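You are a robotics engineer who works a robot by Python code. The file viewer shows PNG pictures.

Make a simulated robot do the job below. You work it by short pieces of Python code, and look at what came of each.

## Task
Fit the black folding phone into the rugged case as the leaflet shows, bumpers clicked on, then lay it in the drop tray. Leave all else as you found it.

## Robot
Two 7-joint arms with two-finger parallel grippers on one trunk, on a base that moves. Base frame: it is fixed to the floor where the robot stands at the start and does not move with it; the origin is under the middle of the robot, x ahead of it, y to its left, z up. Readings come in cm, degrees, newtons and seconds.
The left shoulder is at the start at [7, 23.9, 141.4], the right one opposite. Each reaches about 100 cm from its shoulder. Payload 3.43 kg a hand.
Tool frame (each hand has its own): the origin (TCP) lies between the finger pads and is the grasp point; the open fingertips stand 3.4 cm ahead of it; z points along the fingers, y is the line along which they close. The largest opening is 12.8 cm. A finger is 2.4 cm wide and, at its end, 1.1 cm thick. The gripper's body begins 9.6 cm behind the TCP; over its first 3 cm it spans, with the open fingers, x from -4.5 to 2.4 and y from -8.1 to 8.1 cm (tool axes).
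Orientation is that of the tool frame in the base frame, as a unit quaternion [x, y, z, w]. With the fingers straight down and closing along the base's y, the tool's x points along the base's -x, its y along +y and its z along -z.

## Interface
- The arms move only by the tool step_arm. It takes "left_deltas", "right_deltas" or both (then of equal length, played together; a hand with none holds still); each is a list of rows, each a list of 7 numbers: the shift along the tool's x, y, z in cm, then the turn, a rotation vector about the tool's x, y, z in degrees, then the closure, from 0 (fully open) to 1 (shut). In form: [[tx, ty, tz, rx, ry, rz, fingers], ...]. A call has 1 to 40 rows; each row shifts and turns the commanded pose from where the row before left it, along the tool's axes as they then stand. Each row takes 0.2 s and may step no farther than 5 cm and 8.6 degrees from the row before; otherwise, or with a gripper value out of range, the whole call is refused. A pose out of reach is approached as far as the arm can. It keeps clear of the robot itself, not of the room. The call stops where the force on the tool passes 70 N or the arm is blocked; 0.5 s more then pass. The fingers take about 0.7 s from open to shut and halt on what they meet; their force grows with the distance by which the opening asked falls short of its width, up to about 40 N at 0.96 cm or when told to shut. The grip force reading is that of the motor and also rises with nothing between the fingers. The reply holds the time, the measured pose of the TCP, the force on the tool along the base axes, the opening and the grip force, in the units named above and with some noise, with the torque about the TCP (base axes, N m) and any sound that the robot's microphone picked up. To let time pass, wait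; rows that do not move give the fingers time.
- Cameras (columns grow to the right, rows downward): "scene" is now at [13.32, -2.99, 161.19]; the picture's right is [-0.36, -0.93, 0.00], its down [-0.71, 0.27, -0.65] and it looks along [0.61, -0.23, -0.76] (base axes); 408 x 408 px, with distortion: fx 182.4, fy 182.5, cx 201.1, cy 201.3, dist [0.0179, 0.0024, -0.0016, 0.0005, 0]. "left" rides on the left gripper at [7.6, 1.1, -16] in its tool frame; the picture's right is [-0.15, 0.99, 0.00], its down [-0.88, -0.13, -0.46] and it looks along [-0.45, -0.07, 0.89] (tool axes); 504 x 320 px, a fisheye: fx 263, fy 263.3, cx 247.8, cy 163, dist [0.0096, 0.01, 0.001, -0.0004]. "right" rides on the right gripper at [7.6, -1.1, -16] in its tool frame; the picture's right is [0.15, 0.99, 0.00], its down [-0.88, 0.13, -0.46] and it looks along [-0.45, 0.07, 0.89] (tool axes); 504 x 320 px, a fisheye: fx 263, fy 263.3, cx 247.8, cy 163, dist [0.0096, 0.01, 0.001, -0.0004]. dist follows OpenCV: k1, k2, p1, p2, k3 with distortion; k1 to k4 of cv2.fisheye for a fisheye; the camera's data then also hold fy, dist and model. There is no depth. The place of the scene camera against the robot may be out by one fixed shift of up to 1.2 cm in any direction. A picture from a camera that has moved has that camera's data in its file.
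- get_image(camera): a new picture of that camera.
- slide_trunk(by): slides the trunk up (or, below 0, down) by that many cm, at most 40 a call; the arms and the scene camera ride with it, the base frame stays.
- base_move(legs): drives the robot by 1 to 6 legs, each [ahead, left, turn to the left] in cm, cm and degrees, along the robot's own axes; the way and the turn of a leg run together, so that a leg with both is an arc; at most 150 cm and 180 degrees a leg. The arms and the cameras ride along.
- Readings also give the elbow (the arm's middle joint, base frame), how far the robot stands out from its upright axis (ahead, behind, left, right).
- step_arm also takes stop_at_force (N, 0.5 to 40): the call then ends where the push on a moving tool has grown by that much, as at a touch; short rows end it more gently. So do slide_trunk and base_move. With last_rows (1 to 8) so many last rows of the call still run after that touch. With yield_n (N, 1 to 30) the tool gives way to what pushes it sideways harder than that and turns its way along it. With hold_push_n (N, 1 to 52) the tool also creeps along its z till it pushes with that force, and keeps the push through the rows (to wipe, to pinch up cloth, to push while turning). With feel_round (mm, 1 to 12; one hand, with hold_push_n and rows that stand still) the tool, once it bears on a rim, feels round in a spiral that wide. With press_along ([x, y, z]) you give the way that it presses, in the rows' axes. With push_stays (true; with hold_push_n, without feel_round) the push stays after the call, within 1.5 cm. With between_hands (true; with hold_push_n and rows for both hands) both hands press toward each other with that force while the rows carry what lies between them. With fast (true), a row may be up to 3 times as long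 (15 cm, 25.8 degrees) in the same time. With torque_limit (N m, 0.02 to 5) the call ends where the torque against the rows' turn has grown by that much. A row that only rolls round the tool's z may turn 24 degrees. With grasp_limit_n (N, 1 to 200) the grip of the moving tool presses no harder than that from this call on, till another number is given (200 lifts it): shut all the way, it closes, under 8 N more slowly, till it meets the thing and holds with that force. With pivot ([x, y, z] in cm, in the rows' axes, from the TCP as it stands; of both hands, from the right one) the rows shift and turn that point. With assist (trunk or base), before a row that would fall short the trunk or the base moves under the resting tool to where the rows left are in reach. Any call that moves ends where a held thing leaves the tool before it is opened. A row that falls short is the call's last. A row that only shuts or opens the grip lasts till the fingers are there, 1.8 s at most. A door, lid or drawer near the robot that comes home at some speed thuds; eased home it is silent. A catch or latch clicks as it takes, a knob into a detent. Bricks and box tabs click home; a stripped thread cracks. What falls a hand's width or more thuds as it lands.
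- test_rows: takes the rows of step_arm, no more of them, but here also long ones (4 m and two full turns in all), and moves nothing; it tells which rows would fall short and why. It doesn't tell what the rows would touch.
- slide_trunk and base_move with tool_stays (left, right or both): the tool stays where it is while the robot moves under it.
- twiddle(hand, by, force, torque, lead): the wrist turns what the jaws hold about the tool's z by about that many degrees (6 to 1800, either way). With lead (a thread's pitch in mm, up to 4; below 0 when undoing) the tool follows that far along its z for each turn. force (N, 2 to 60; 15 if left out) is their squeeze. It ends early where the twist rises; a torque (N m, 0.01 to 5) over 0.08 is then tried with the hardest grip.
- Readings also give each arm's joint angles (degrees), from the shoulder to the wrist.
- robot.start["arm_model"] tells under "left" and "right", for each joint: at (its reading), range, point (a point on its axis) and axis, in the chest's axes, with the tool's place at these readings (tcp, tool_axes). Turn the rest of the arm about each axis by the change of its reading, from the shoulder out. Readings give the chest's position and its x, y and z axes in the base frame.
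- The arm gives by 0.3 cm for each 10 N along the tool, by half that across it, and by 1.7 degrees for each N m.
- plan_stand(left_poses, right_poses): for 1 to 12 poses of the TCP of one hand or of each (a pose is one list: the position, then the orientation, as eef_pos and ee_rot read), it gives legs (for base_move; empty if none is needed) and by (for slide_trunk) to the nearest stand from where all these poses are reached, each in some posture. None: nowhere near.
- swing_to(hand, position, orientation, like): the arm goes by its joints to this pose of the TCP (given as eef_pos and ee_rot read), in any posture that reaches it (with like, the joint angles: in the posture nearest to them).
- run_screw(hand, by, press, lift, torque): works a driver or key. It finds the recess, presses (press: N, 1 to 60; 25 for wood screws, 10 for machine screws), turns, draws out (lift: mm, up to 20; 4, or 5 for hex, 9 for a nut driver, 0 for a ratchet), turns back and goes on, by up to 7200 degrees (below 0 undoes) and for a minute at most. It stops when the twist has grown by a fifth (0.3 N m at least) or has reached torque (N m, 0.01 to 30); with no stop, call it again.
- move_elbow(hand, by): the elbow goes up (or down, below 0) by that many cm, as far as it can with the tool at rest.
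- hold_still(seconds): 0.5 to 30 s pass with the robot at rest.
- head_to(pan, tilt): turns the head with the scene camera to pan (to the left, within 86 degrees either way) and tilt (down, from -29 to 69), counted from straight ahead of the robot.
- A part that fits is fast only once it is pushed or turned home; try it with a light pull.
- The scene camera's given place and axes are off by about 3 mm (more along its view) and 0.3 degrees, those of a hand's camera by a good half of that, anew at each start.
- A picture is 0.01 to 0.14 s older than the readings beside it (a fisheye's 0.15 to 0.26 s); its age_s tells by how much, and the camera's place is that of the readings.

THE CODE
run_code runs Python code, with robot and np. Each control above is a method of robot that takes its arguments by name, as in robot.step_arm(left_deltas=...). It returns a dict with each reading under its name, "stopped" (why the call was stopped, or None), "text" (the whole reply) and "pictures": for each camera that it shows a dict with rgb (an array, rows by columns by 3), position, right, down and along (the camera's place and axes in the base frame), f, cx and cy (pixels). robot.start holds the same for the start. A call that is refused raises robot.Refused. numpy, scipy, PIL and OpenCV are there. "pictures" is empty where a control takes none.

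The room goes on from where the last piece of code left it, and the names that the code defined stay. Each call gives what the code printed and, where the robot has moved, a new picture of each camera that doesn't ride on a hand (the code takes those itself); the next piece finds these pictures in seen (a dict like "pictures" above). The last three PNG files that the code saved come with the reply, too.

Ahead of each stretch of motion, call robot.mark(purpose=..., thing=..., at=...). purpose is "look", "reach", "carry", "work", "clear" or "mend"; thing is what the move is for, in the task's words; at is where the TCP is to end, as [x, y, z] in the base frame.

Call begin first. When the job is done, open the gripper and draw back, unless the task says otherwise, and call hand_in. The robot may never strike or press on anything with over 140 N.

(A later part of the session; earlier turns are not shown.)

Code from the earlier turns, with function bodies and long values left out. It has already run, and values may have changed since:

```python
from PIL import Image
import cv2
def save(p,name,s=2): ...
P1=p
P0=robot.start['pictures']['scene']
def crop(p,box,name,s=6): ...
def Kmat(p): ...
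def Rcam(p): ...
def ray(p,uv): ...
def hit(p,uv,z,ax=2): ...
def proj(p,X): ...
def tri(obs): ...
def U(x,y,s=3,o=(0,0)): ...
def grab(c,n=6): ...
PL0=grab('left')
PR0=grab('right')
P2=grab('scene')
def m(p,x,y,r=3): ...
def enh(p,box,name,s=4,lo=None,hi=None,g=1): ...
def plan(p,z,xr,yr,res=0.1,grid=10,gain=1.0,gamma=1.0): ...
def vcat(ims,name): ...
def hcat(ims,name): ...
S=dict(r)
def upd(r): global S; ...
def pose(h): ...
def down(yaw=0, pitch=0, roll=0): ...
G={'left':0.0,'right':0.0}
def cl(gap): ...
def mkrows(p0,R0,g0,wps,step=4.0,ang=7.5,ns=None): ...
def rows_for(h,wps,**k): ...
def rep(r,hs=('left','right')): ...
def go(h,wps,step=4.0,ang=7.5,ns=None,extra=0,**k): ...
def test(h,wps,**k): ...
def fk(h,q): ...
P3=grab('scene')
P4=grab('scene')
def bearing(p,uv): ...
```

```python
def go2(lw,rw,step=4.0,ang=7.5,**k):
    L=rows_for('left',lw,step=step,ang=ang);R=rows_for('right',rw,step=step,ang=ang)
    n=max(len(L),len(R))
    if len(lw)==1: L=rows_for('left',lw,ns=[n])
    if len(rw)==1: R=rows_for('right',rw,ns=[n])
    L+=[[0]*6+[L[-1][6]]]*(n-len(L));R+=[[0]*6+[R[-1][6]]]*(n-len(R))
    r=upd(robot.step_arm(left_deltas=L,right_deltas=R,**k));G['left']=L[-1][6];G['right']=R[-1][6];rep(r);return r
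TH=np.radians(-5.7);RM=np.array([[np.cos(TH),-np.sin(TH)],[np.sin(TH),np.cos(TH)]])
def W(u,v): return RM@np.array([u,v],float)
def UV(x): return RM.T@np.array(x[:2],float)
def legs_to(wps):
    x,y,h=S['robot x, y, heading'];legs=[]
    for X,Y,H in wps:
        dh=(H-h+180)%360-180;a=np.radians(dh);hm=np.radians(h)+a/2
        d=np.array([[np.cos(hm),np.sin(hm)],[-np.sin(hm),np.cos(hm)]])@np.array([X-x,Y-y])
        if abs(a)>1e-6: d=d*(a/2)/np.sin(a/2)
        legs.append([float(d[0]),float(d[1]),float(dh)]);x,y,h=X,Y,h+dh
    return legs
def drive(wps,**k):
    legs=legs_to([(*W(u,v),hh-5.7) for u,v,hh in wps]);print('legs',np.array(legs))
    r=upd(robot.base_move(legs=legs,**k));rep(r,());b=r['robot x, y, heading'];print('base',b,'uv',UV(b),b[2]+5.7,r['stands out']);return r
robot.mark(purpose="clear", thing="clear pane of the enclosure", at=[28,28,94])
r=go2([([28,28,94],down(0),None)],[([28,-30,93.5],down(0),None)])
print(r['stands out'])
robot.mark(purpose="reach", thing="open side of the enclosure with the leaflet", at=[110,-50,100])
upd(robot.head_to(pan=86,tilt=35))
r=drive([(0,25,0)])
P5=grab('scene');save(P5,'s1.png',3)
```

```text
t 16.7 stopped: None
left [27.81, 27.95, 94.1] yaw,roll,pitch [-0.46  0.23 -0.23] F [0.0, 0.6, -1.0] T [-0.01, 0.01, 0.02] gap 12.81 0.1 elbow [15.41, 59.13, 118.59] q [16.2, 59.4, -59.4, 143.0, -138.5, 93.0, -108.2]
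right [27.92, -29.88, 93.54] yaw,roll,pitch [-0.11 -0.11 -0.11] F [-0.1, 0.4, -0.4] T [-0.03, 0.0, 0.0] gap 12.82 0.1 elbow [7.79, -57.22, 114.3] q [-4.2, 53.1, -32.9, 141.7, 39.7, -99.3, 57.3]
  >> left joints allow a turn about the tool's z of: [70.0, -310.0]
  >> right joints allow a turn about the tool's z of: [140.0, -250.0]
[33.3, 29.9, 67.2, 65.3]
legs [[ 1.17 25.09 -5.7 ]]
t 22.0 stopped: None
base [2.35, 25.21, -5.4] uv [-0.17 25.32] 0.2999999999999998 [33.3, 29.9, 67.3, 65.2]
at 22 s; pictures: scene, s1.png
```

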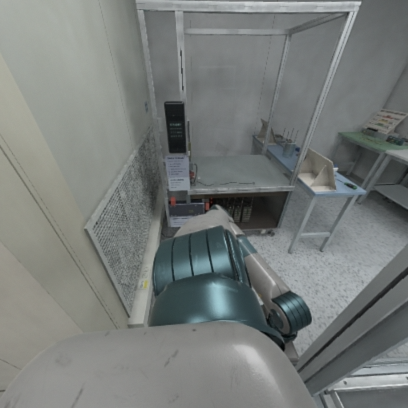

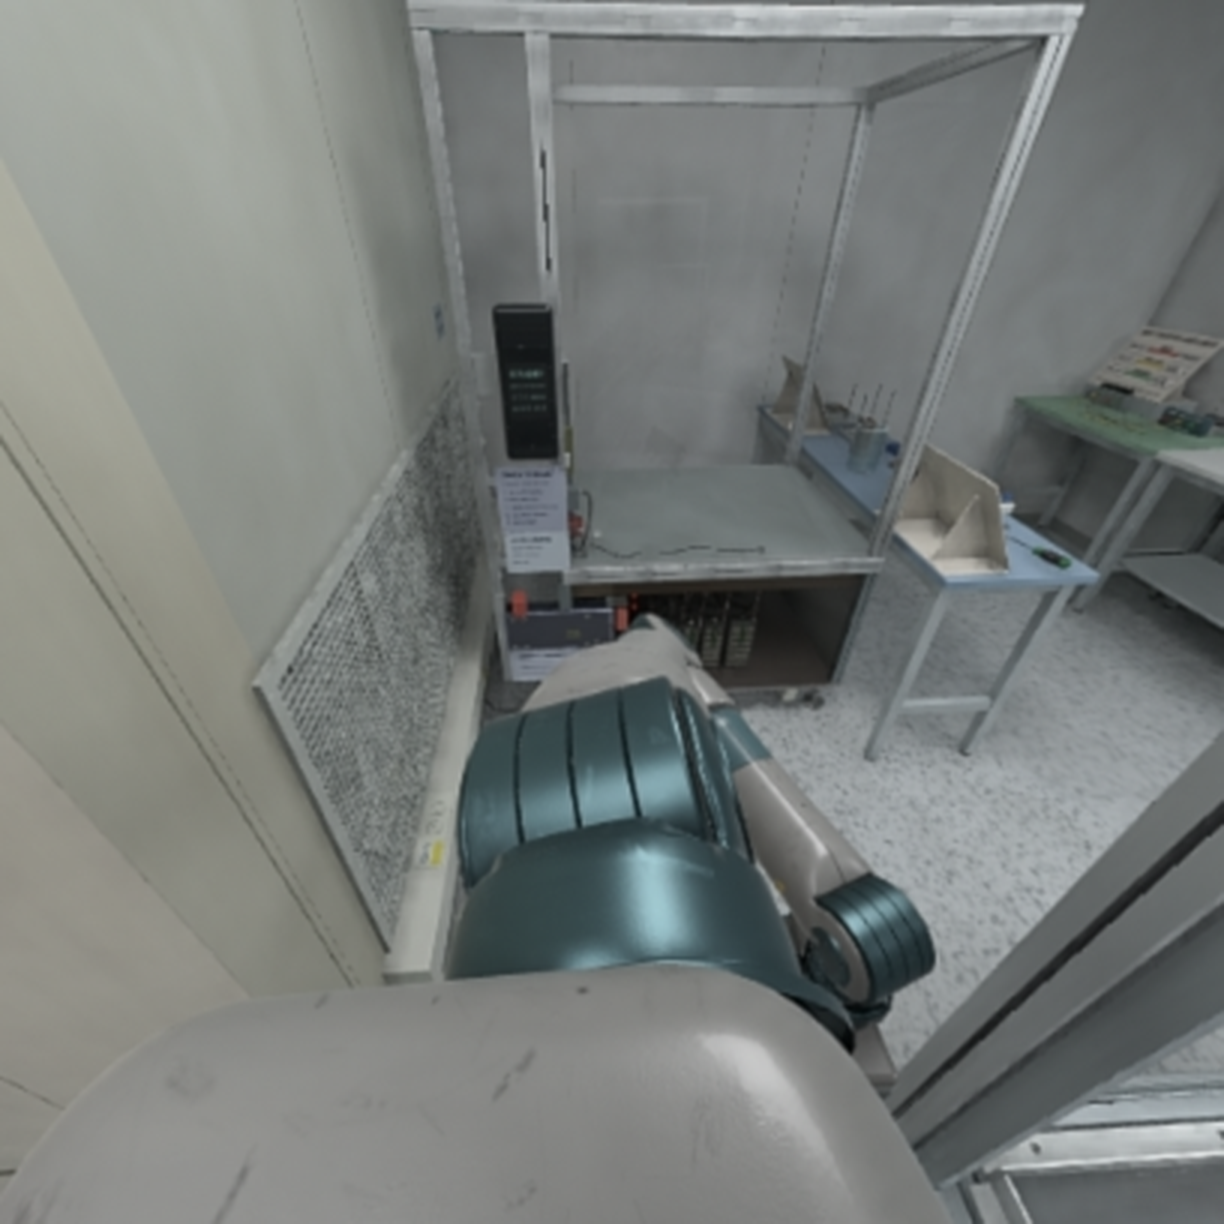

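```python
def b2(p,uv,q,uv2):
    a=ray(p,uv)[:2];b=ray(q,uv2)[:2]
    t=np.linalg.solve(np.c_[a,-b],q['position'][:2]-p['position'][:2]);return p['position'][:2]+a*t[0]
print('corner',UV(b2(P3,U(150,570),P5,U(120,858))))
X,e=tri([(P3,U(316,640)),(P5,U(255,684))]);print('grille',UV(X),X[2],e)
for z in (20,30,40,50): print(z,'duct end',UV(hit(P5,U(386,972),z)),UV(hit(P5,U(432,972),z)),UV(hit(P5,U(445,960),z)))
print('post',UV(b2(P3,U(930,590),P5,U(1060,905))))
print('blue legs',UV(hit(P5,U(870,758),0)),UV(hit(P5,U(965,753),0)))
X,e=tri([(P3,U(890,592)),(P5,U(945,582))]);print('blue corner',UV(X),X[2],e)
X,e=tri([(P2,U(594,610)),(P5,U(1098,576))]);print('blue corner2',UV(X),X[2],e)
print('cage wheel',UV(hit(P5,U(815,705),0)))
X,e=tri([(P3,U(502,362)),(P5,U(494,306))]);print('screen',UV(X),X[2],e)
print('white corner',[UV(hit(P0,U(92,312),z)) for z in (70,80)],[UV(hit(P0,U(127,255),z)) for z in (70,80)], UV(hit(P0,U(205,490),0)))
print('wing',[UV(hit(P2,U(873,700),z)) for z in (78,82,86)],[UV(hit(P2,U(790,762),z)) for z in (78,82,86)])
print('wing top',[(UV(hit(P2,U(922,128),z)),UV(hit(P2,U(1002,205),z))) for z in (185,190,195)])
```

```text
corner [-38.94  67.93]
grille [-36.82  91.58] 112.98796482278959 [0.09964552801992173, 0.1216544276047837]
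20 duct end [-41.35  94.07] [-30.71  93.29] [-28.14  95.6 ]
30 duct end [-38.06  89.96] [-28.16  89.23] [-25.78  91.38]
40 duct end [-34.77  85.85] [-25.62  85.18] [-23.41  87.17]
50 duct end [-31.48  81.74] [-23.07  81.12] [-21.04  82.95]
post [39.45 53.04]
blue legs [112.29 162.02] [148.24 162.12]
blue corner [108.39 157.37] 80.25145126042673 [0.15359200323484093, 0.1980970271816988]
blue corner2 [152.44 157.76] 80.39141513425692 [0.3153419765521393, 0.5046688830847035]
cage wheel [102.42 189.69]
screen [ -9.84 177.86] 146.75303987030074 [0.20393329298523577, 0.24824095587051315]
white corner [array([283.22, 129.79]), array([253.64, 115.37])] [array([347.95, 133.43]), array([311.28, 118.62])] [262.63 123.13]
wing [array([168.43,  53.41]), array([161.33,  51.34]), array([154.23,  49.27])] [array([124.14,  56.22]), array([119.06,  54.03]), array([113.98,  51.83])]
wing top [(array([72.04, 31.18]), array([103.03,  32.27])), (array([87.53, 37.21]), array([126.59,  38.58])), (array([103.03,  43.24]), array([150.16,  44.9 ]))]
at 22 s; pictures: none, as the robot has not moved
```

```python
OBS={'encl':(38.6,108,-112,53),'cab':(-130,-39,68,400),'duct':(-40,-26,88,300),'cage':(-25,110,177,280),'blue':(108,153,157,330),'wing':(105,172,45,58),'white':(250,320,112,330),'small':(268,320,-35,20)}
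def body_circles():
    C=[]
    for a in np.arange(22.5,360,45): C.append((32.0*np.cos(np.radians(a)),32.0*np.sin(np.radians(a)),0,'base'))
    C.append((0,0,29.9,'base'))
    for h in ('left','right'):
        t,R,p=fk(h,S[h+'_joint angles'])
        for a,b,rr in ((p[1],p[3],8),(p[3],p[5],6)):
            for s in np.linspace(0,1,8): q=a+(b-a)*s;C.append((q[0],q[1],rr,h))
        for s in (-6,6): q=t+R[:,1]*s;C.append((q[0],q[1],5,h+'hand'))
    return C
def check(wps):
    legs=legs_to([(*W(u,v),hh-5.7) for u,v,hh in wps]);x,y,h=S['robot x, y, heading'];C=body_circles()
    for L in legs:
        best={}
        for i in range(50):
            hm=np.radians(h+L[2]/100);x+=(L[0]*np.cos(hm)-L[1]*np.sin(hm))/50;y+=(L[0]*np.sin(hm)+L[1]*np.cos(hm))/50;h+=L[2]/50
            c,s=np.cos(np.radians(h)),np.sin(np.radians(h))
            for a,b,rr,n in C:
                u,v=UV((x+a*c-b*s,y+a*s+b*c))
                for k,(u0,u1,v0,v1) in OBS.items():
                    if k=='duct' and n!='base':continue
                    d=np.hypot(max(u0-u,0,u-u1),max(v0-v,0,v-v1))-rr
                    if d<best.get(k,(25,))[0]:best[k]=(round(float(d),1),n)
        print(UV((x,y)),round(h+5.7),best)
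way=[(1.5,56,-8),(16,86,-42),(52,105,-90),(165,106,-90),(216,52,-180),(212,-22,-180)]
check(way)
```

```text
[ 1.5 56. ] -8 {'encl': (5.2, 'right'), 'cab': (12.1, 'base'), 'duct': (12.3, 'base')}
[16. 86.] -42 {'encl': (7.0, 'base'), 'duct': (5.7, 'base'), 'cab': (11.7, 'base')}
[ 52. 105.] -90 {'encl': (9.9, 'base'), 'duct': (12.5, 'base'), 'cab': (13.4, 'right'), 'wing': (21.5, 'left')}
[165. 106.] -90 {'encl': (18.6, 'left'), 'wing': (13.8, 'left'), 'blue': (21.2, 'base')}
[216.  52.] -180 {'wing': (13.0, 'base'), 'blue': (21.3, 'base'), 'white': (21.2, 'base')}
[212. -22.] -180 {'wing': (8.5, 'right'), 'small': (23.5, 'base')}
at 22 s; pictures: none, as the robot has not moved
```

```python
r=drive(way[:4])
P6=grab('scene');save(P6,'s1.png',3)
PL=grab('left');PR=grab('right')
hcat([Image.fromarray(PL['rgb']),Image.fromarray(PR['rgb'])],'h.png')
```

```text
legs [[ -0.4   30.75  -8.3 ]
 [  0.47  33.81 -34.  ]
 [ -2.8   41.83 -48.  ]
 [ -1.   113.     0.  ]]
t 33.9 stopped: None
base [174.59, 87.78, -96.1] uv [165.01 104.69] -90.39999999999999 [33.2, 29.9, 67.2, 65.3]
at 34 s; pictures: scene, s1.png, h.png
```

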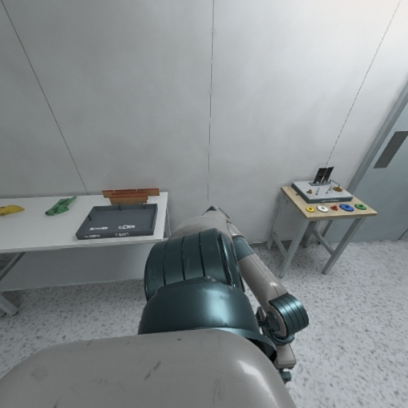

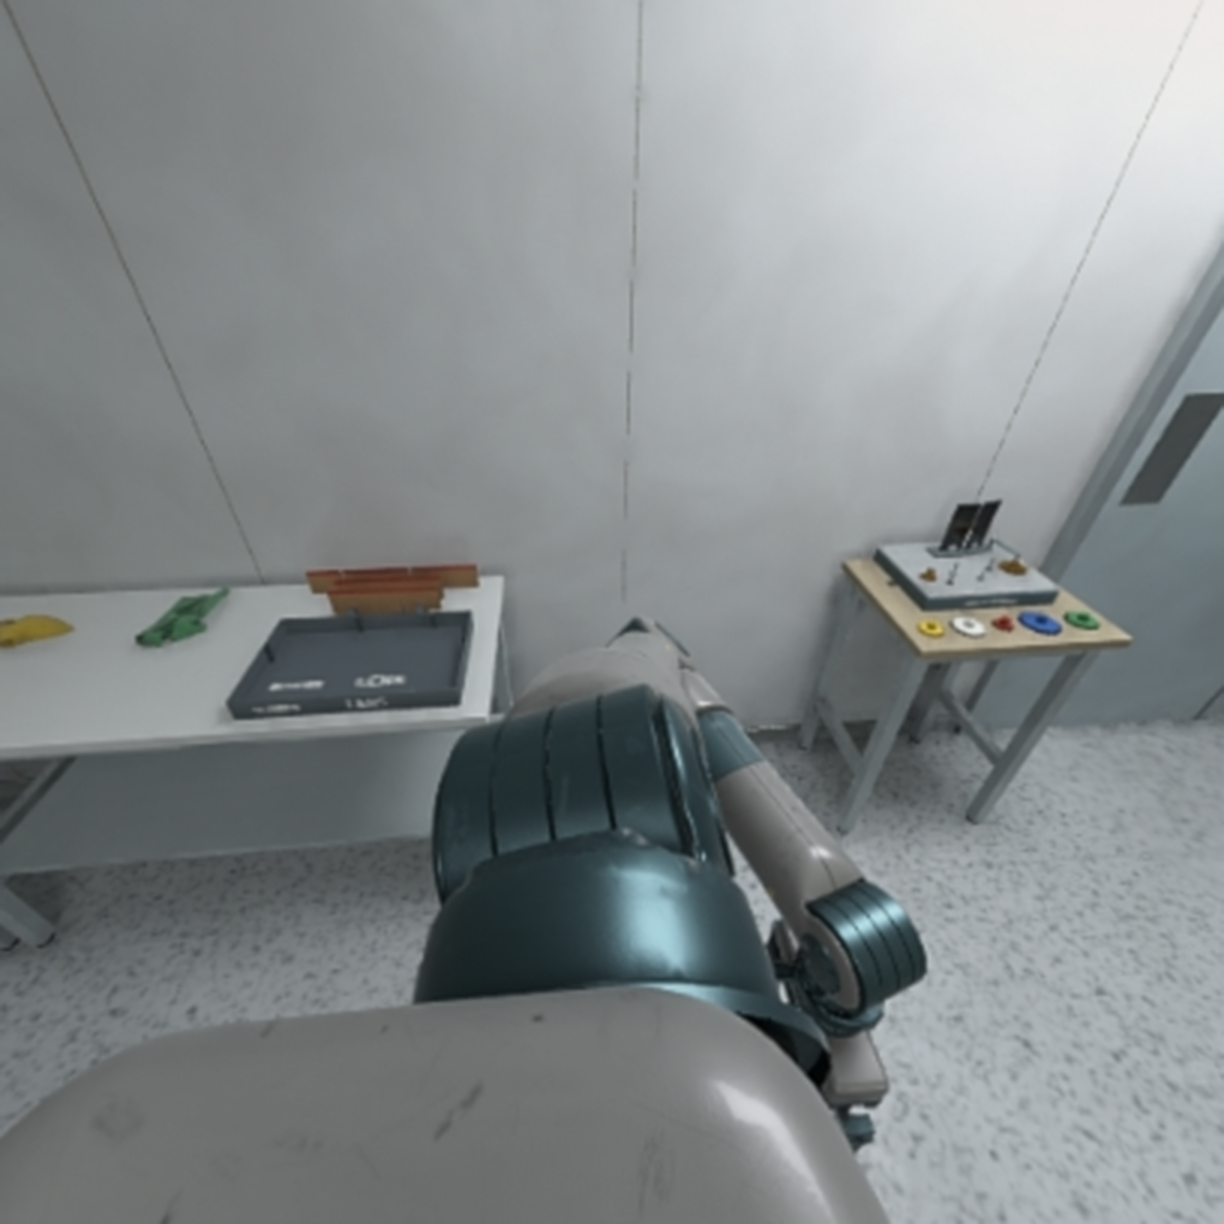

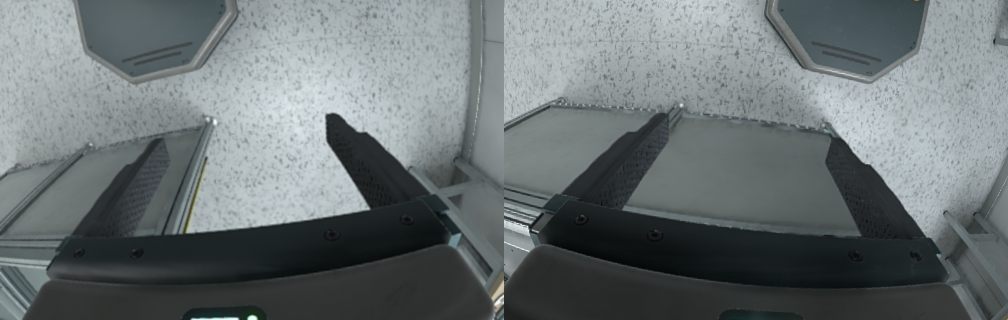

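```python
print('wing foot',UV(hit(PL,(214,121),0)),UV(hit(PR,(326,123),0)),'far post',UV(hit(PR,(177,105),0)))
print('white',UV(hit(P6,U(487,720),80)),'small',UV(hit(P6,U(922,655),80)),UV(hit(P6,U(1130,640),80)))
way=[(217,52,-180),(214,-24,-180)]
check(way)
```

```text
wing foot [173.42  51.98] [173.04  53.83] far post [106.57  53.2 ]
white [254.17 116.41] small [266.48  17.12] [267.78 -34.32]
[217.  52.] -180 {'wing': (13.1, 'base'), 'blue': (22.5, 'base'), 'white': (21.4, 'base')}
[214. -24.] -180 {'wing': (10.1, 'right'), 'small': (22.2, 'base')}
at 34 s; pictures: none, as the robot has not moved
```

```python
OBS['wing']=(105,176,45,56)
way=[(219,52,-180),(216,-26,-180),(160,-45,-180)]
upd(robot.head_to(pan=0,tilt=42))
r=drive(way)
P7=grab('scene');save(P7,'s1.png',3)
PL=grab('left');PR=grab('right')
save(PL,'l.png');
```

```text
legs [[ -1.38  83.67 -89.5 ]
 [  3.    78.     0.  ]
 [ 56.    19.     0.  ]]
t 46.9 stopped: None
  >> cut short: leg 1
base [149.56, -57.4, 172.6] uv [154.52 -42.26] 178.29999999999998 [33.4, 29.9, 67.3, 65.3]
at 47 s; pictures: scene, s1.png, l.png
```

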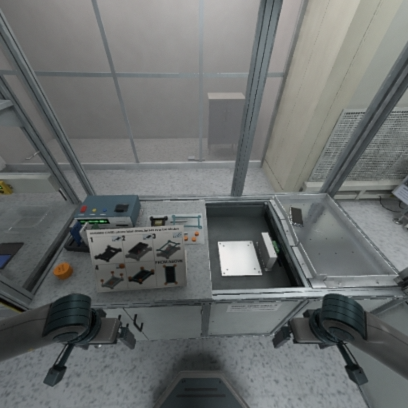

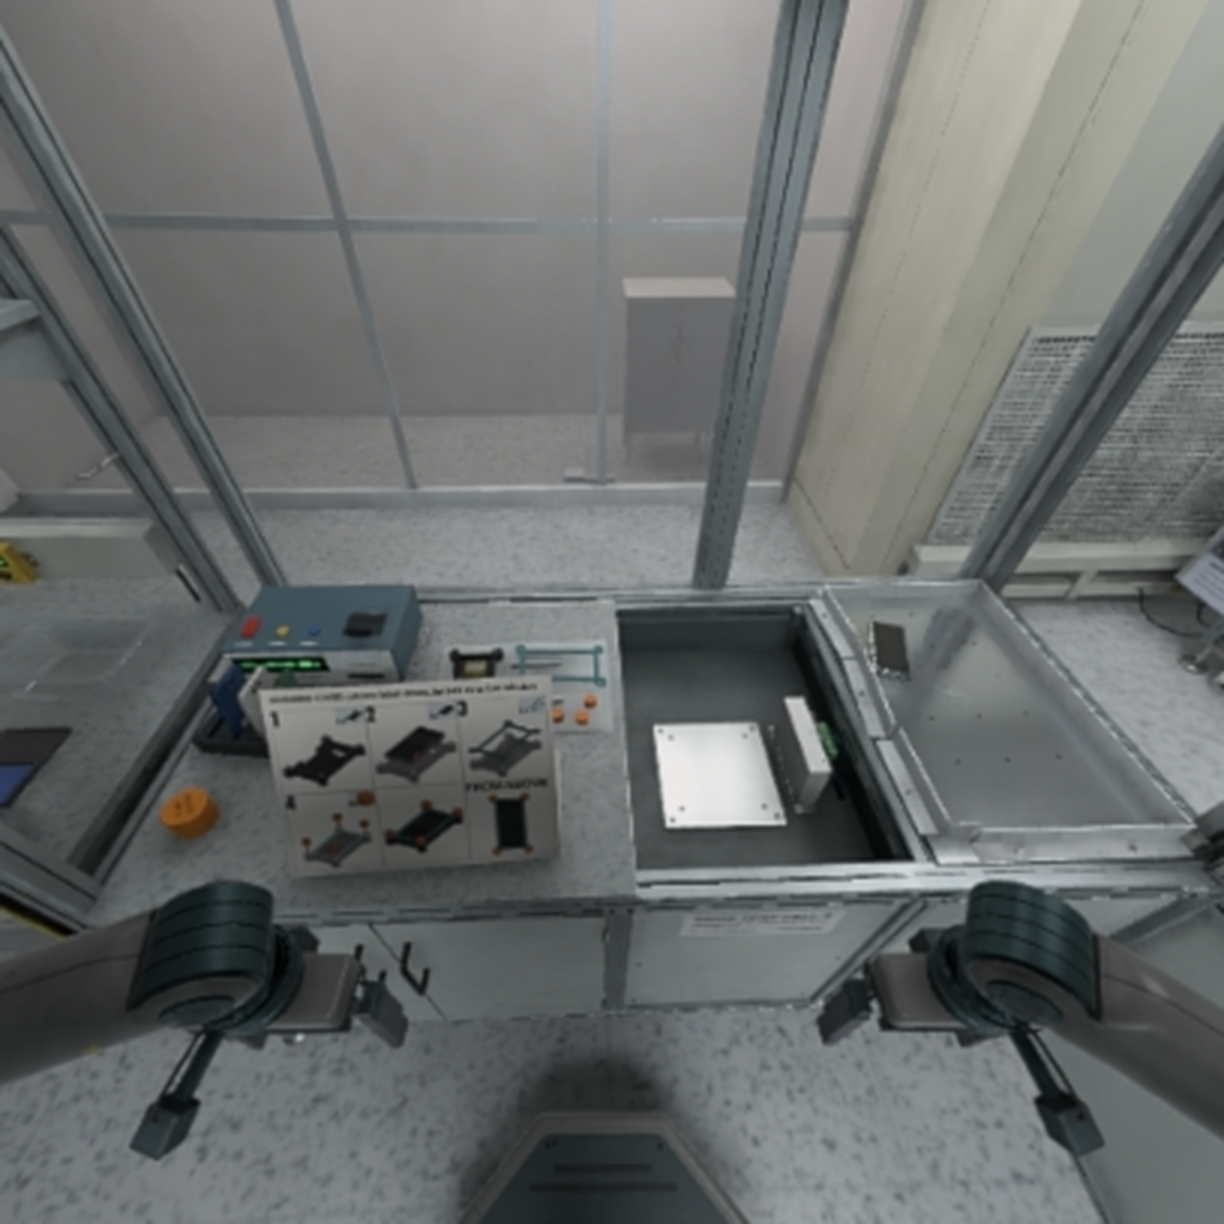

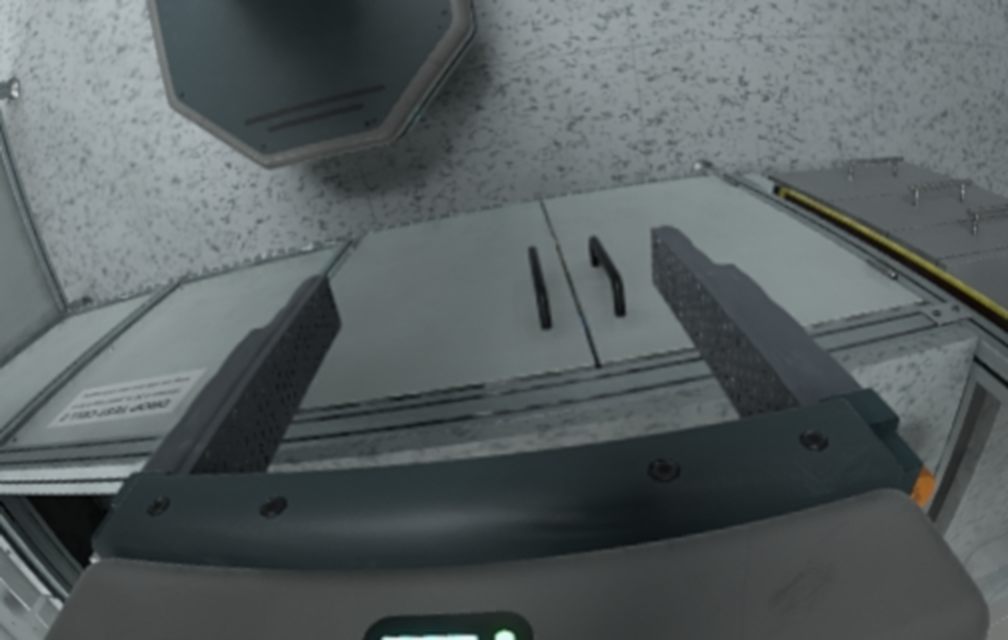

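```python
P7=grab('scene',10)
enh(P7,(45,190,215,305),'a.png',8)
im=Image.fromarray(PL['rgb']).crop((15,175,115,225)).rotate(180).resize((1000,500),Image.LANCZOS);im.save('b.png')
for n,o in dict(topL=[(P7,U(258,690)),(P0,U(908,408)),(P4,U(227,665))],topR=[(P7,U(550,677)),(P4,U(10,830))],botR=[(P7,U(560,858)),(P4,U(8,920))],b1=[(P7,U(590,702)),(P0,U(711,587)),(P4,U(135,987))],b2=[(P7,U(582,717)),(P0,U(711,573)),(P4,U(122,971))],ph=[(P7,U(888,648)),(P0,U(390,724))],puck=[(P7,U(186,803)),(P0,U(920,465))]).items():
    X,e=tri(o);print(n,X,UV(X),np.array(e))
enh(P7,(260,185,408,300),'c.png',8)
```

```text
topL [ 84.39 -93.51 105.09] [ 93.26 -84.67] [3.79 1.26 1.56]
topR [ 86.29 -55.9  104.86] [ 91.41 -47.05] [2.46 3.75]
botR [100.44 -57.19  81.78] [105.63 -46.93] [1.24 1.86]
b1 [ 73.52 -49.24  81.8 ] [ 78.05 -41.69] [2.2  1.22 1.89]
b2 [ 76.81 -50.98  82.01] [ 81.5 -43.1] [2.34 1.26 1.94]
ph [65.76 13.08 80.21] [64.13 19.55] [2.19 2.57]
puck [  87.43 -110.34   85.86] [  97.95 -101.11] [2.55 1.8 ]
at 47 s; pictures: a.png, b.png, c.png
```

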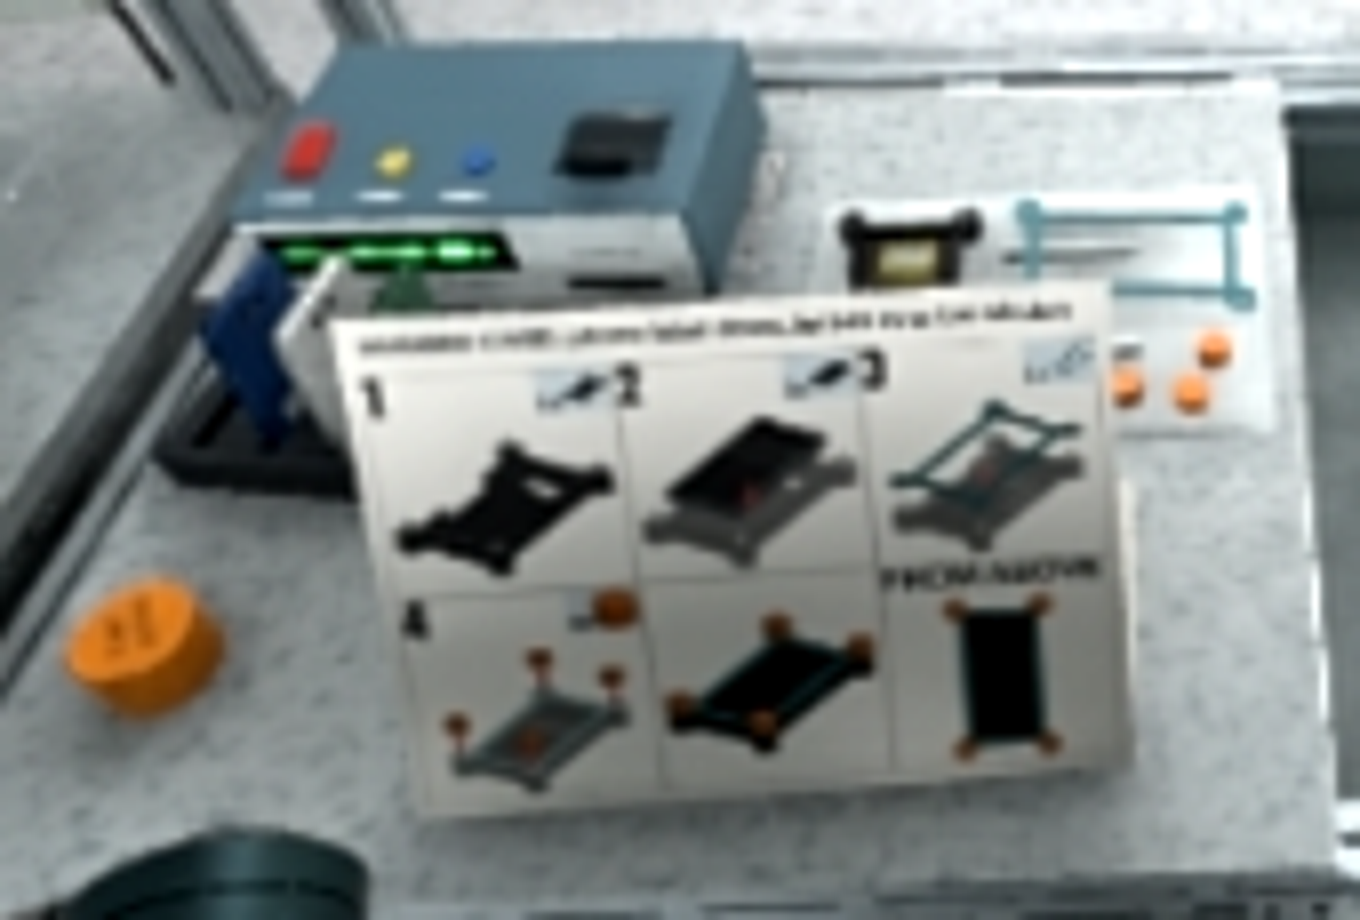

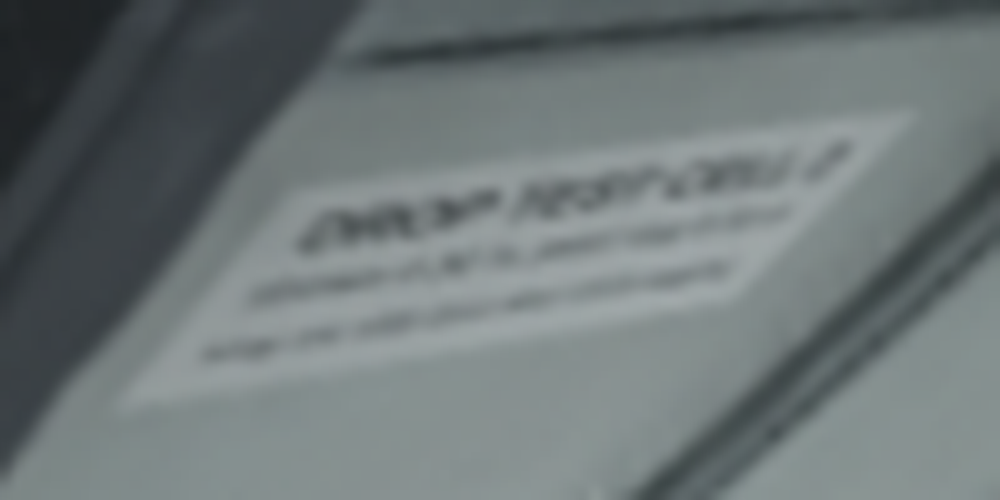

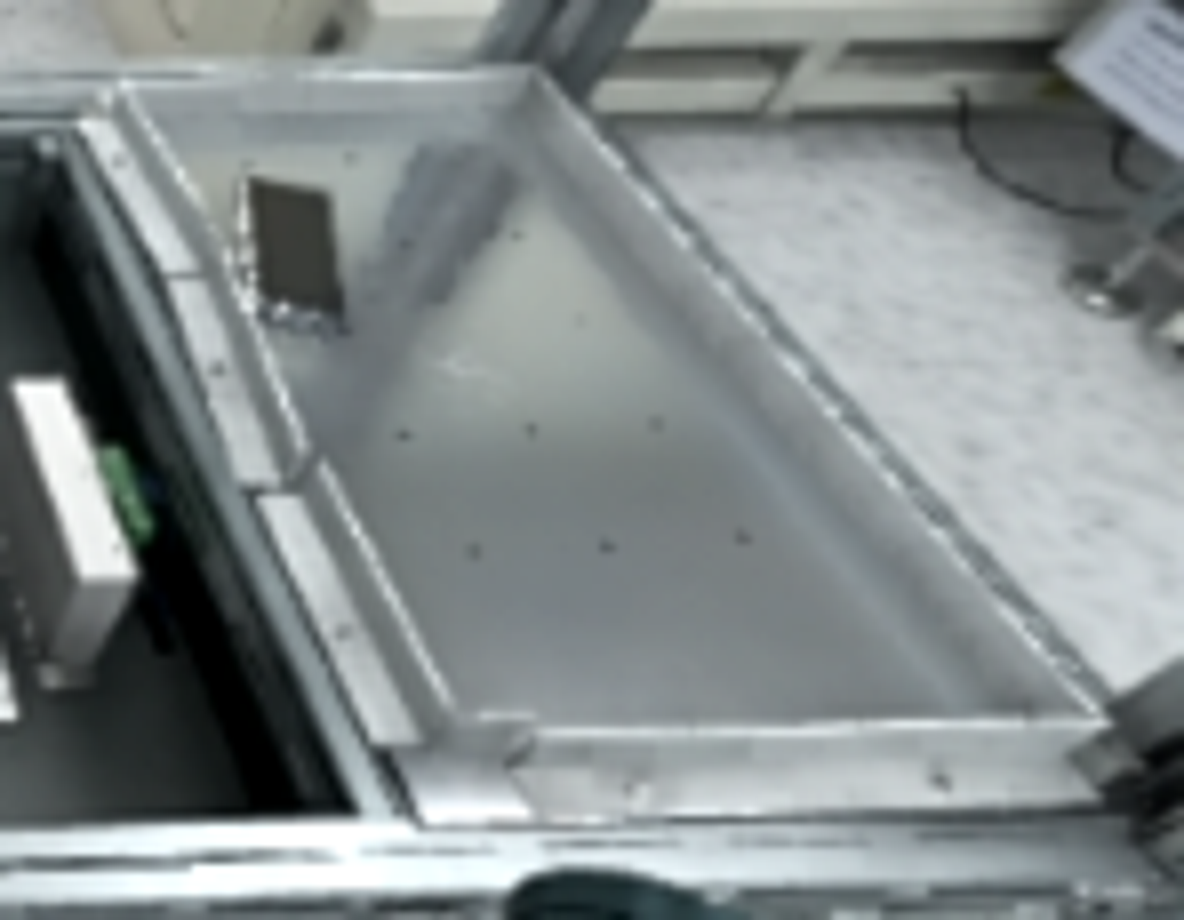

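```python
robot.mark(purpose="look", thing="leaflet", at=[101,-75,115])
r=go('left',[([112,-79,109],down(175,10),None),([101,-75,115],down(177,15),None)])
PL2=grab('left',10)
im=Image.fromarray(PL2['rgb']).rotate(180).resize((1512,960),Image.LANCZOS);im.save('l.png')
```

```text
t 48.6 stopped: None
left [117.97, -81.52, 94.99] yaw,roll,pitch [172.2    0.23  -0.02] F [0.2, -0.8, 0.3] T [0.03, 0.0, 0.03] gap 12.81 0.0 elbow [126.63, -114.75, 118.77] q [17.4, 59.2, -58.8, 143.6, -137.3, 94.0, -107.9]
  >> left hand out of reach, approached as far as the arm can: row 1 (row 1: joint 4 at its end (1 is at the shoulder); short by 2.2 cm and 2.0 degrees)
  >> left joints allow a turn about the tool's z of: [70.0, -300.0]
at 49 s; pictures: scene, l.png
```

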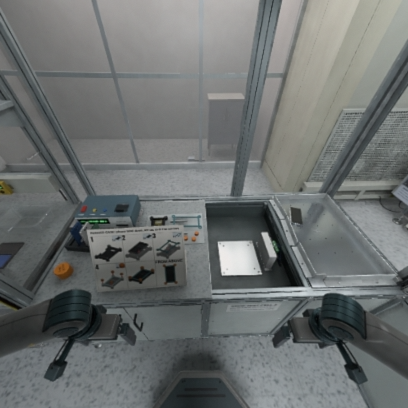

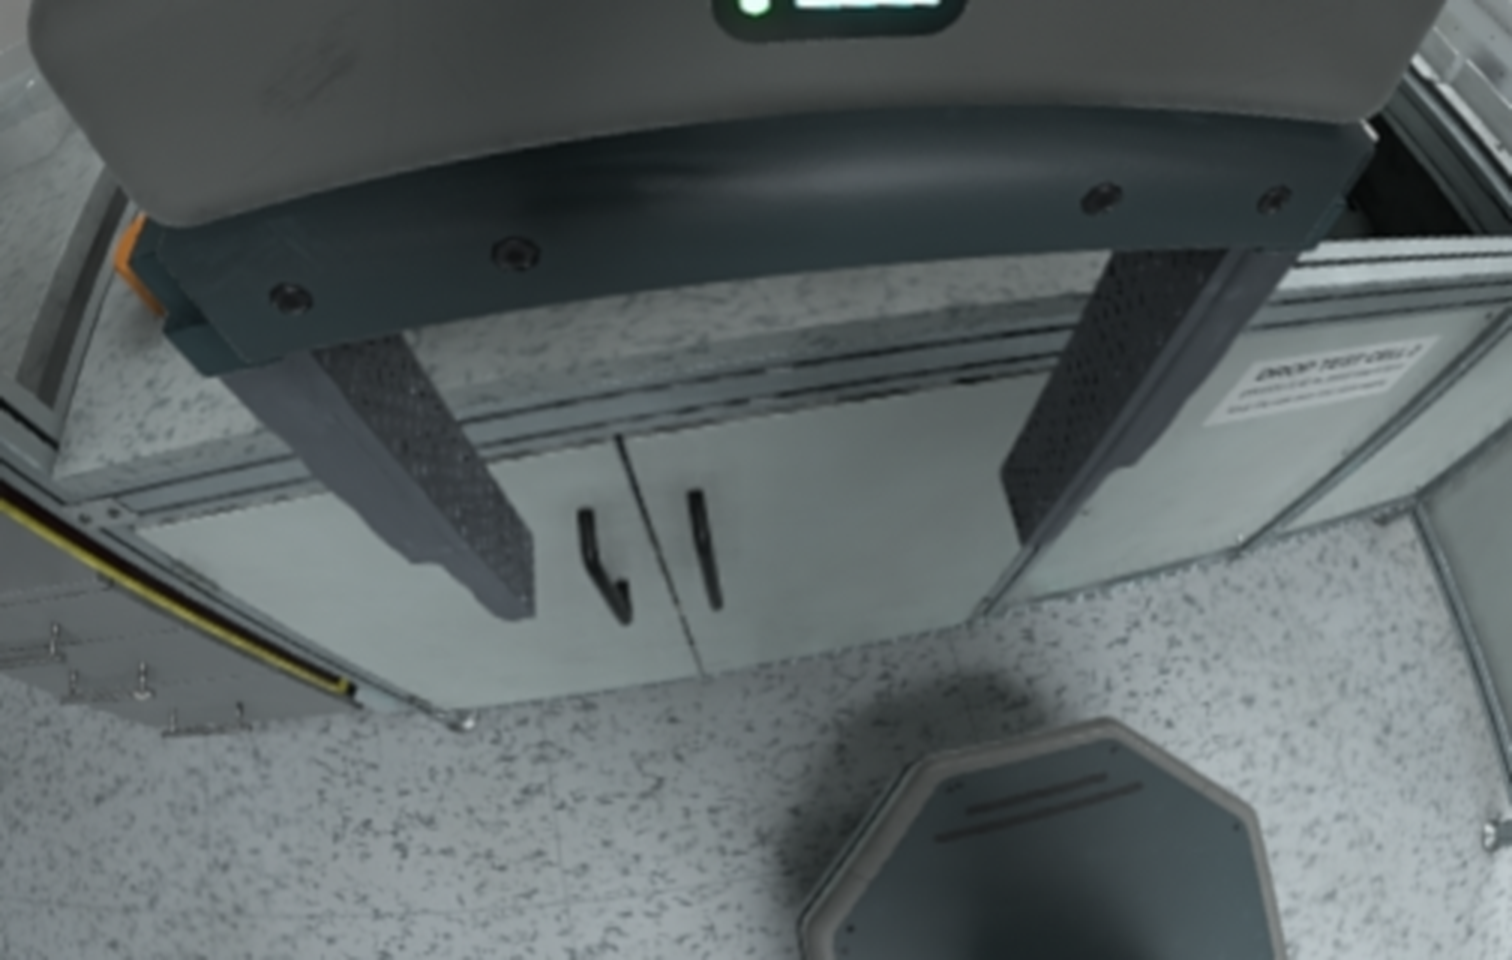

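```python
_go=go
def go(h,wps,step=4.0,ang=7.5,ns=None,pre=True,**k):
    if pre:
        rows=rows_for(h,wps,step=max(step,3),ang=ang)
        t=robot.test_rows(**{h+'_deltas':rows[:40]})
        if 'every row is in reach' not in t['text']:
            raise RuntimeError('NOT MOVED: '+t['text'])
    return _go(h,wps,step=step,ang=ang,ns=ns,**k)
r=go('left',[([106,-79,102],down(174,3),None),([95,-74,117],down(177,8),None)])
PL2=grab('left',10)
im=Image.fromarray(PL2['rgb']).rotate(180).resize((1512,960),Image.LANCZOS);im.save('l.png')
```

```text
t 51.2 stopped: None
left [95.16, -74.15, 117.07] yaw,roll,pitch [177.01  -0.01   8.49] F [-0.8, 0.2, 0.1] T [0.02, 0.0, 0.02] gap 12.81 0.0 elbow [106.79, -106.69, 132.95] q [71.5, 48.4, -67.7, 126.2, -103.7, 102.0, -102.7]
  >> left joints allow a turn about the tool's z of: [70.0, -280.0]
at 51 s; pictures: scene, l.png
```

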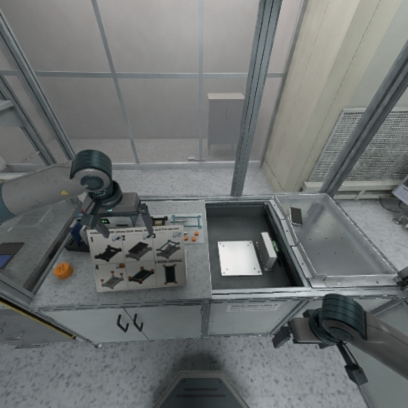

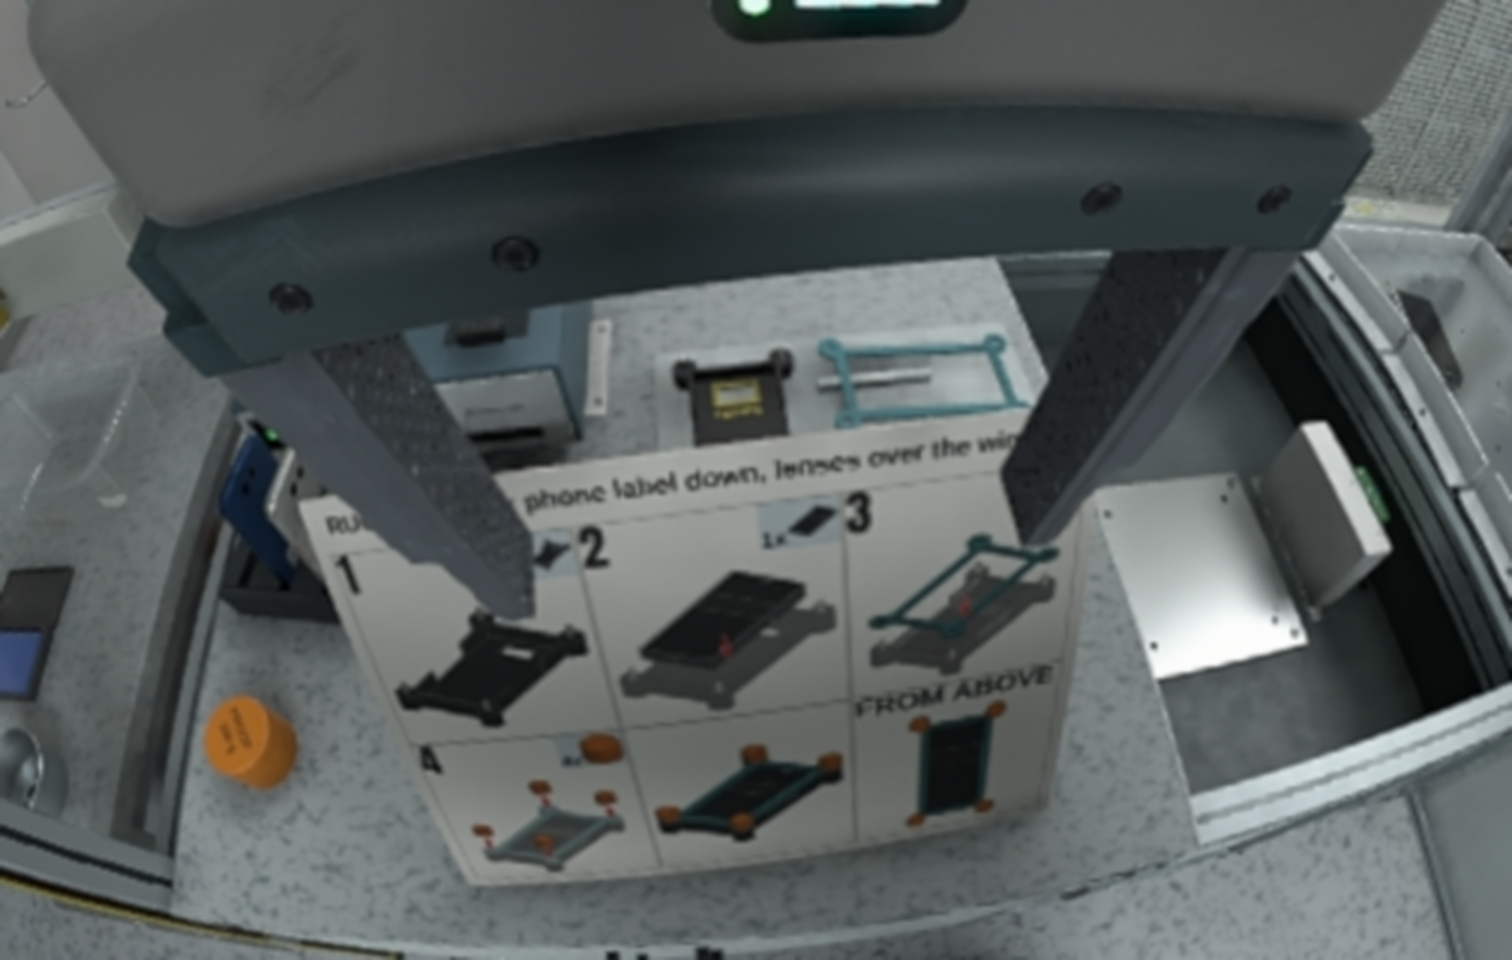

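```python
def UR(x,y,s=3): return (503-((x+.5)/s-.5),319-((y+.5)/s-.5))
TL,e=tri([(P7,U(258,690)),(PL2,UR(299,500))]);print(TL,e)
BL,e=tri([(P7,U(292,880)),(PL2,UR(470,884))]);print(BL,e)
BR,e=tri([(P7,U(560,858)),(PL2,UR(1047,803))]);print(BR,e)
def warp(p,O,ex,ey,w,h,res,gain=1,gamma=1):
    a,b=np.meshgrid(np.arange(0,w,res),np.arange(0,h,res))
    X=O+a.reshape(-1,1)*ex+b.reshape(-1,1)*ey;uv=proj(p,X)
    im=cv2.remap(p['rgb'],uv[:,0].reshape(a.shape).astype(np.float32),uv[:,1].reshape(a.shape).astype(np.float32),cv2.INTER_CUBIC)
    return Image.fromarray((np.clip(im/255.*gain,0,1)**gamma*255).astype(np.uint8))
nrm=lambda v:np.array(v)/np.linalg.norm(v)
warp(PL2,TL,nrm(BR-BL),nrm(BL-TL),39,28,0.028,1.5,0.6).save('a.png')
def cropr(p,box,name,s=8,gain=1,gamma=1):
    a=p['rgb'][::-1,::-1][box[1]:box[3],box[0]:box[2]];a=(np.clip(a/255.*gain,0,1)**gamma*255).astype(np.uint8)
    im=Image.fromarray(a);im=im.resize((im.width*s,im.height*s),Image.BICUBIC)
    if name: im.save(name)
    return im
cropr(PL2,(205,95,355,155),'b.png',10,1.2,0.7)
for n,o in dict(postA=[(P7,U(852,225,8,(45,190))),(PL2,UR(685,372))],postB=[(P7,U(964,221,8,(45,190))),(PL2,UR(781,360))],ring=[(P7,U(1030,213,8,(45,190))),(PL2,UR(830,349))],ring2=[(P7,U(1234,213,8,(45,190))),(PL2,UR(994,344))],deck=[(P7,U(615,601)),(PL2,UR(995,258))],deck2=[(P7,U(637,897)),(PL2,UR(1198,841))]).items():
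    X,e=tri(o);print(n,X,UV(X),np.array(e))
```

```text
[ 79.03 -97.89 100.19] [1.2416043530323384, 2.6454080582755966]
[ 97.15 -95.72  79.48] [1.2543662273979266, 2.156841646224907]
[ 99.7  -57.42  81.47] [1.148233105586689, 2.3667464488037653]
postA [ 62.49 -74.59  86.64] [ 69.59 -68.01] [0.25 0.58]
postB [ 62.48 -66.91  86.08] [ 68.82 -60.38] [0.13 0.27]
ring [ 60.81 -62.39  84.6 ] [ 66.71 -56.05] [0.03 0.05]
ring2 [ 61.69 -47.59  83.34] [ 66.12 -41.22] [0.23 0.5 ]
deck [ 48.85 -42.14  83.02] [ 52.79 -37.08] [1.49 3.15]
deck2 [105.72 -47.03  79.83] [109.87 -36.3 ] [1.32 2.49]
at 51 s; pictures: a.png, b.png
```

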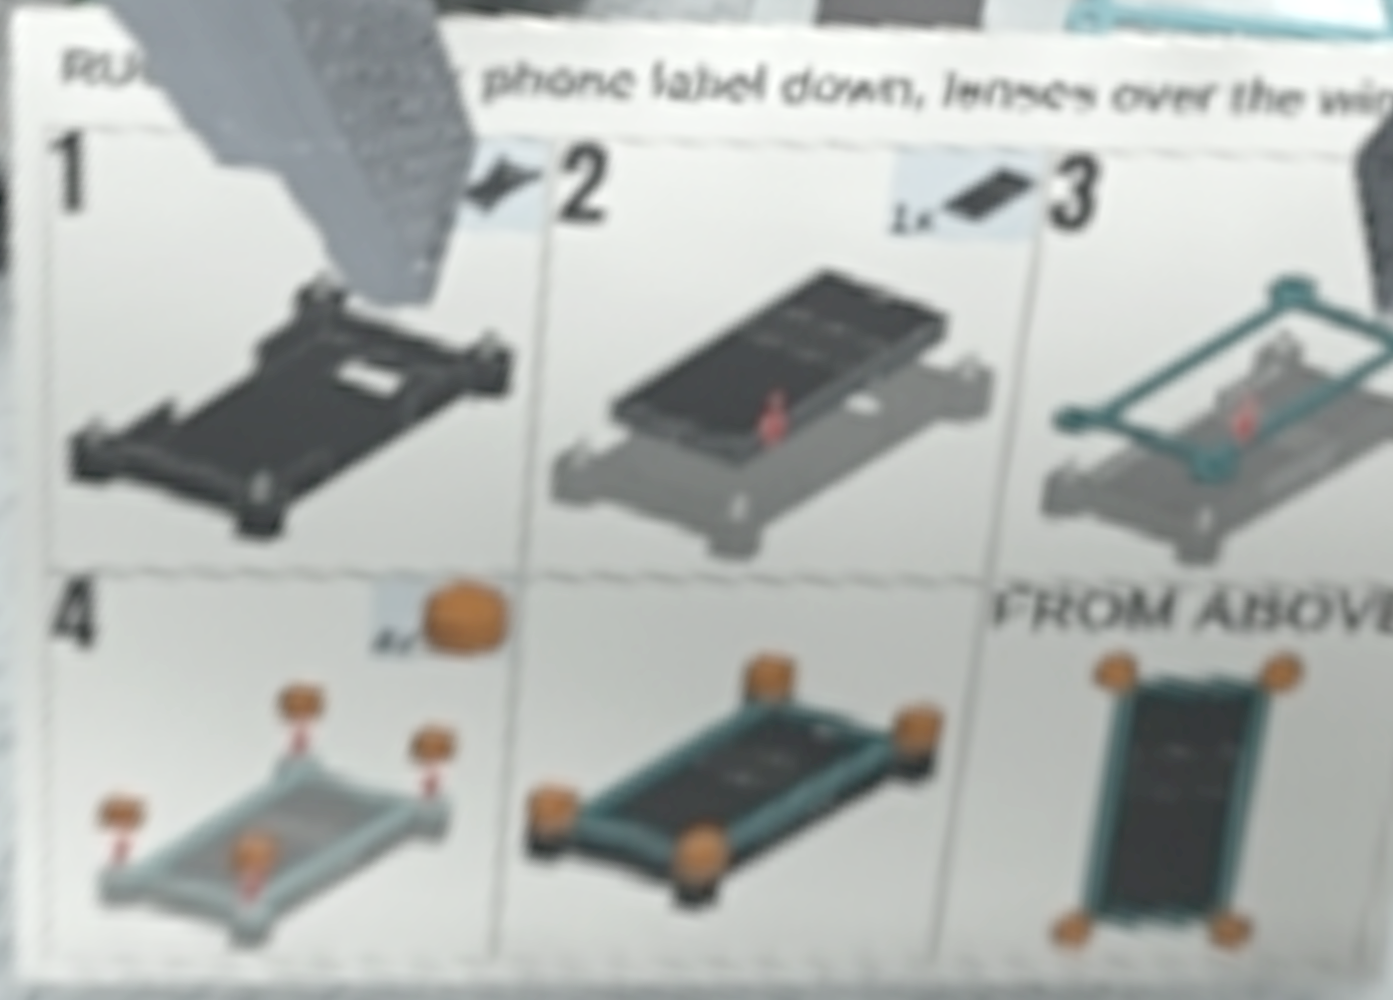

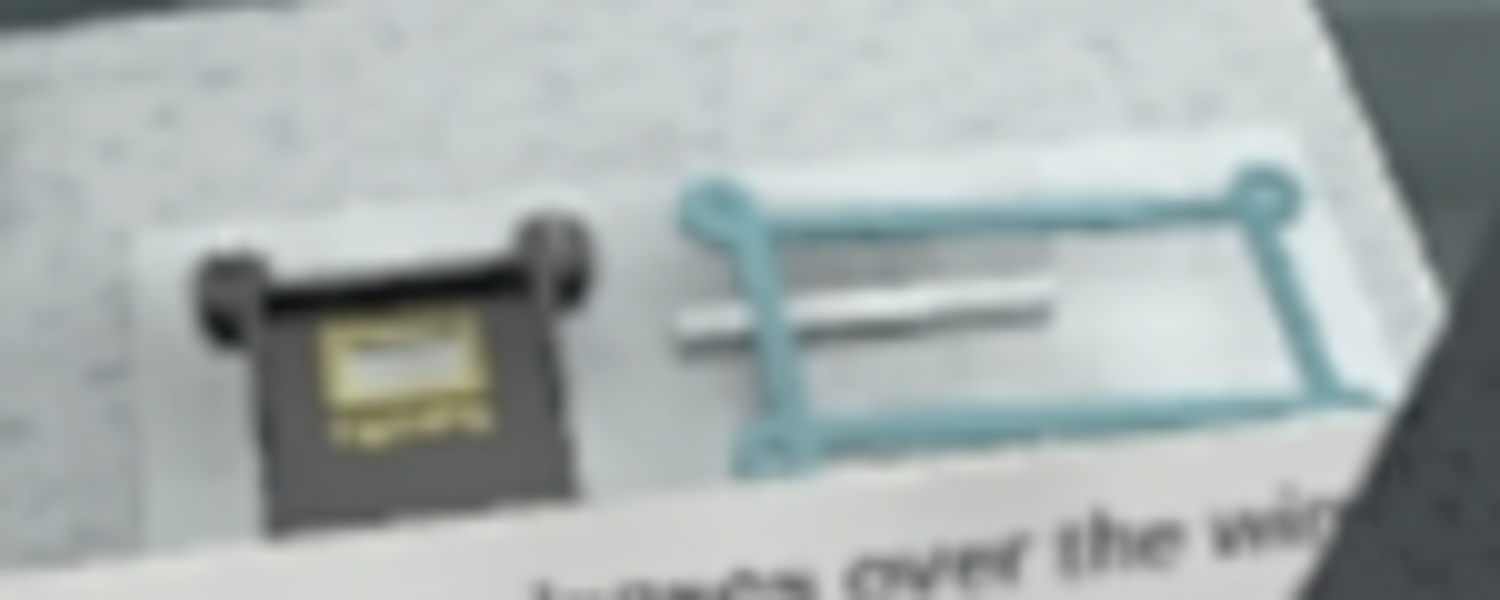

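```python
print('front',UV(hit(PL,U(545,198,2),0)),UV(hit(PL,U(702,167,2),0)),UV(hit(PL,U(345,243,2),0)))
robot.mark(purpose="reach", thing="black folding phone", at=[65.7,13.1,83])
lw=[([73,-62,117],down(178,0),None)];rw=[([*W(98,-10),106],down(168),None)]
print(robot.test_rows(left_deltas=rows_for('left',lw,ns=[10]),right_deltas=rows_for('right',rw,ns=[10]))['text'])
```

```text
front [106.99 -77.04] [ 108.89 -112.57] [105.62 -31.81]
every row is in reach
at 51 s; pictures: scene
```

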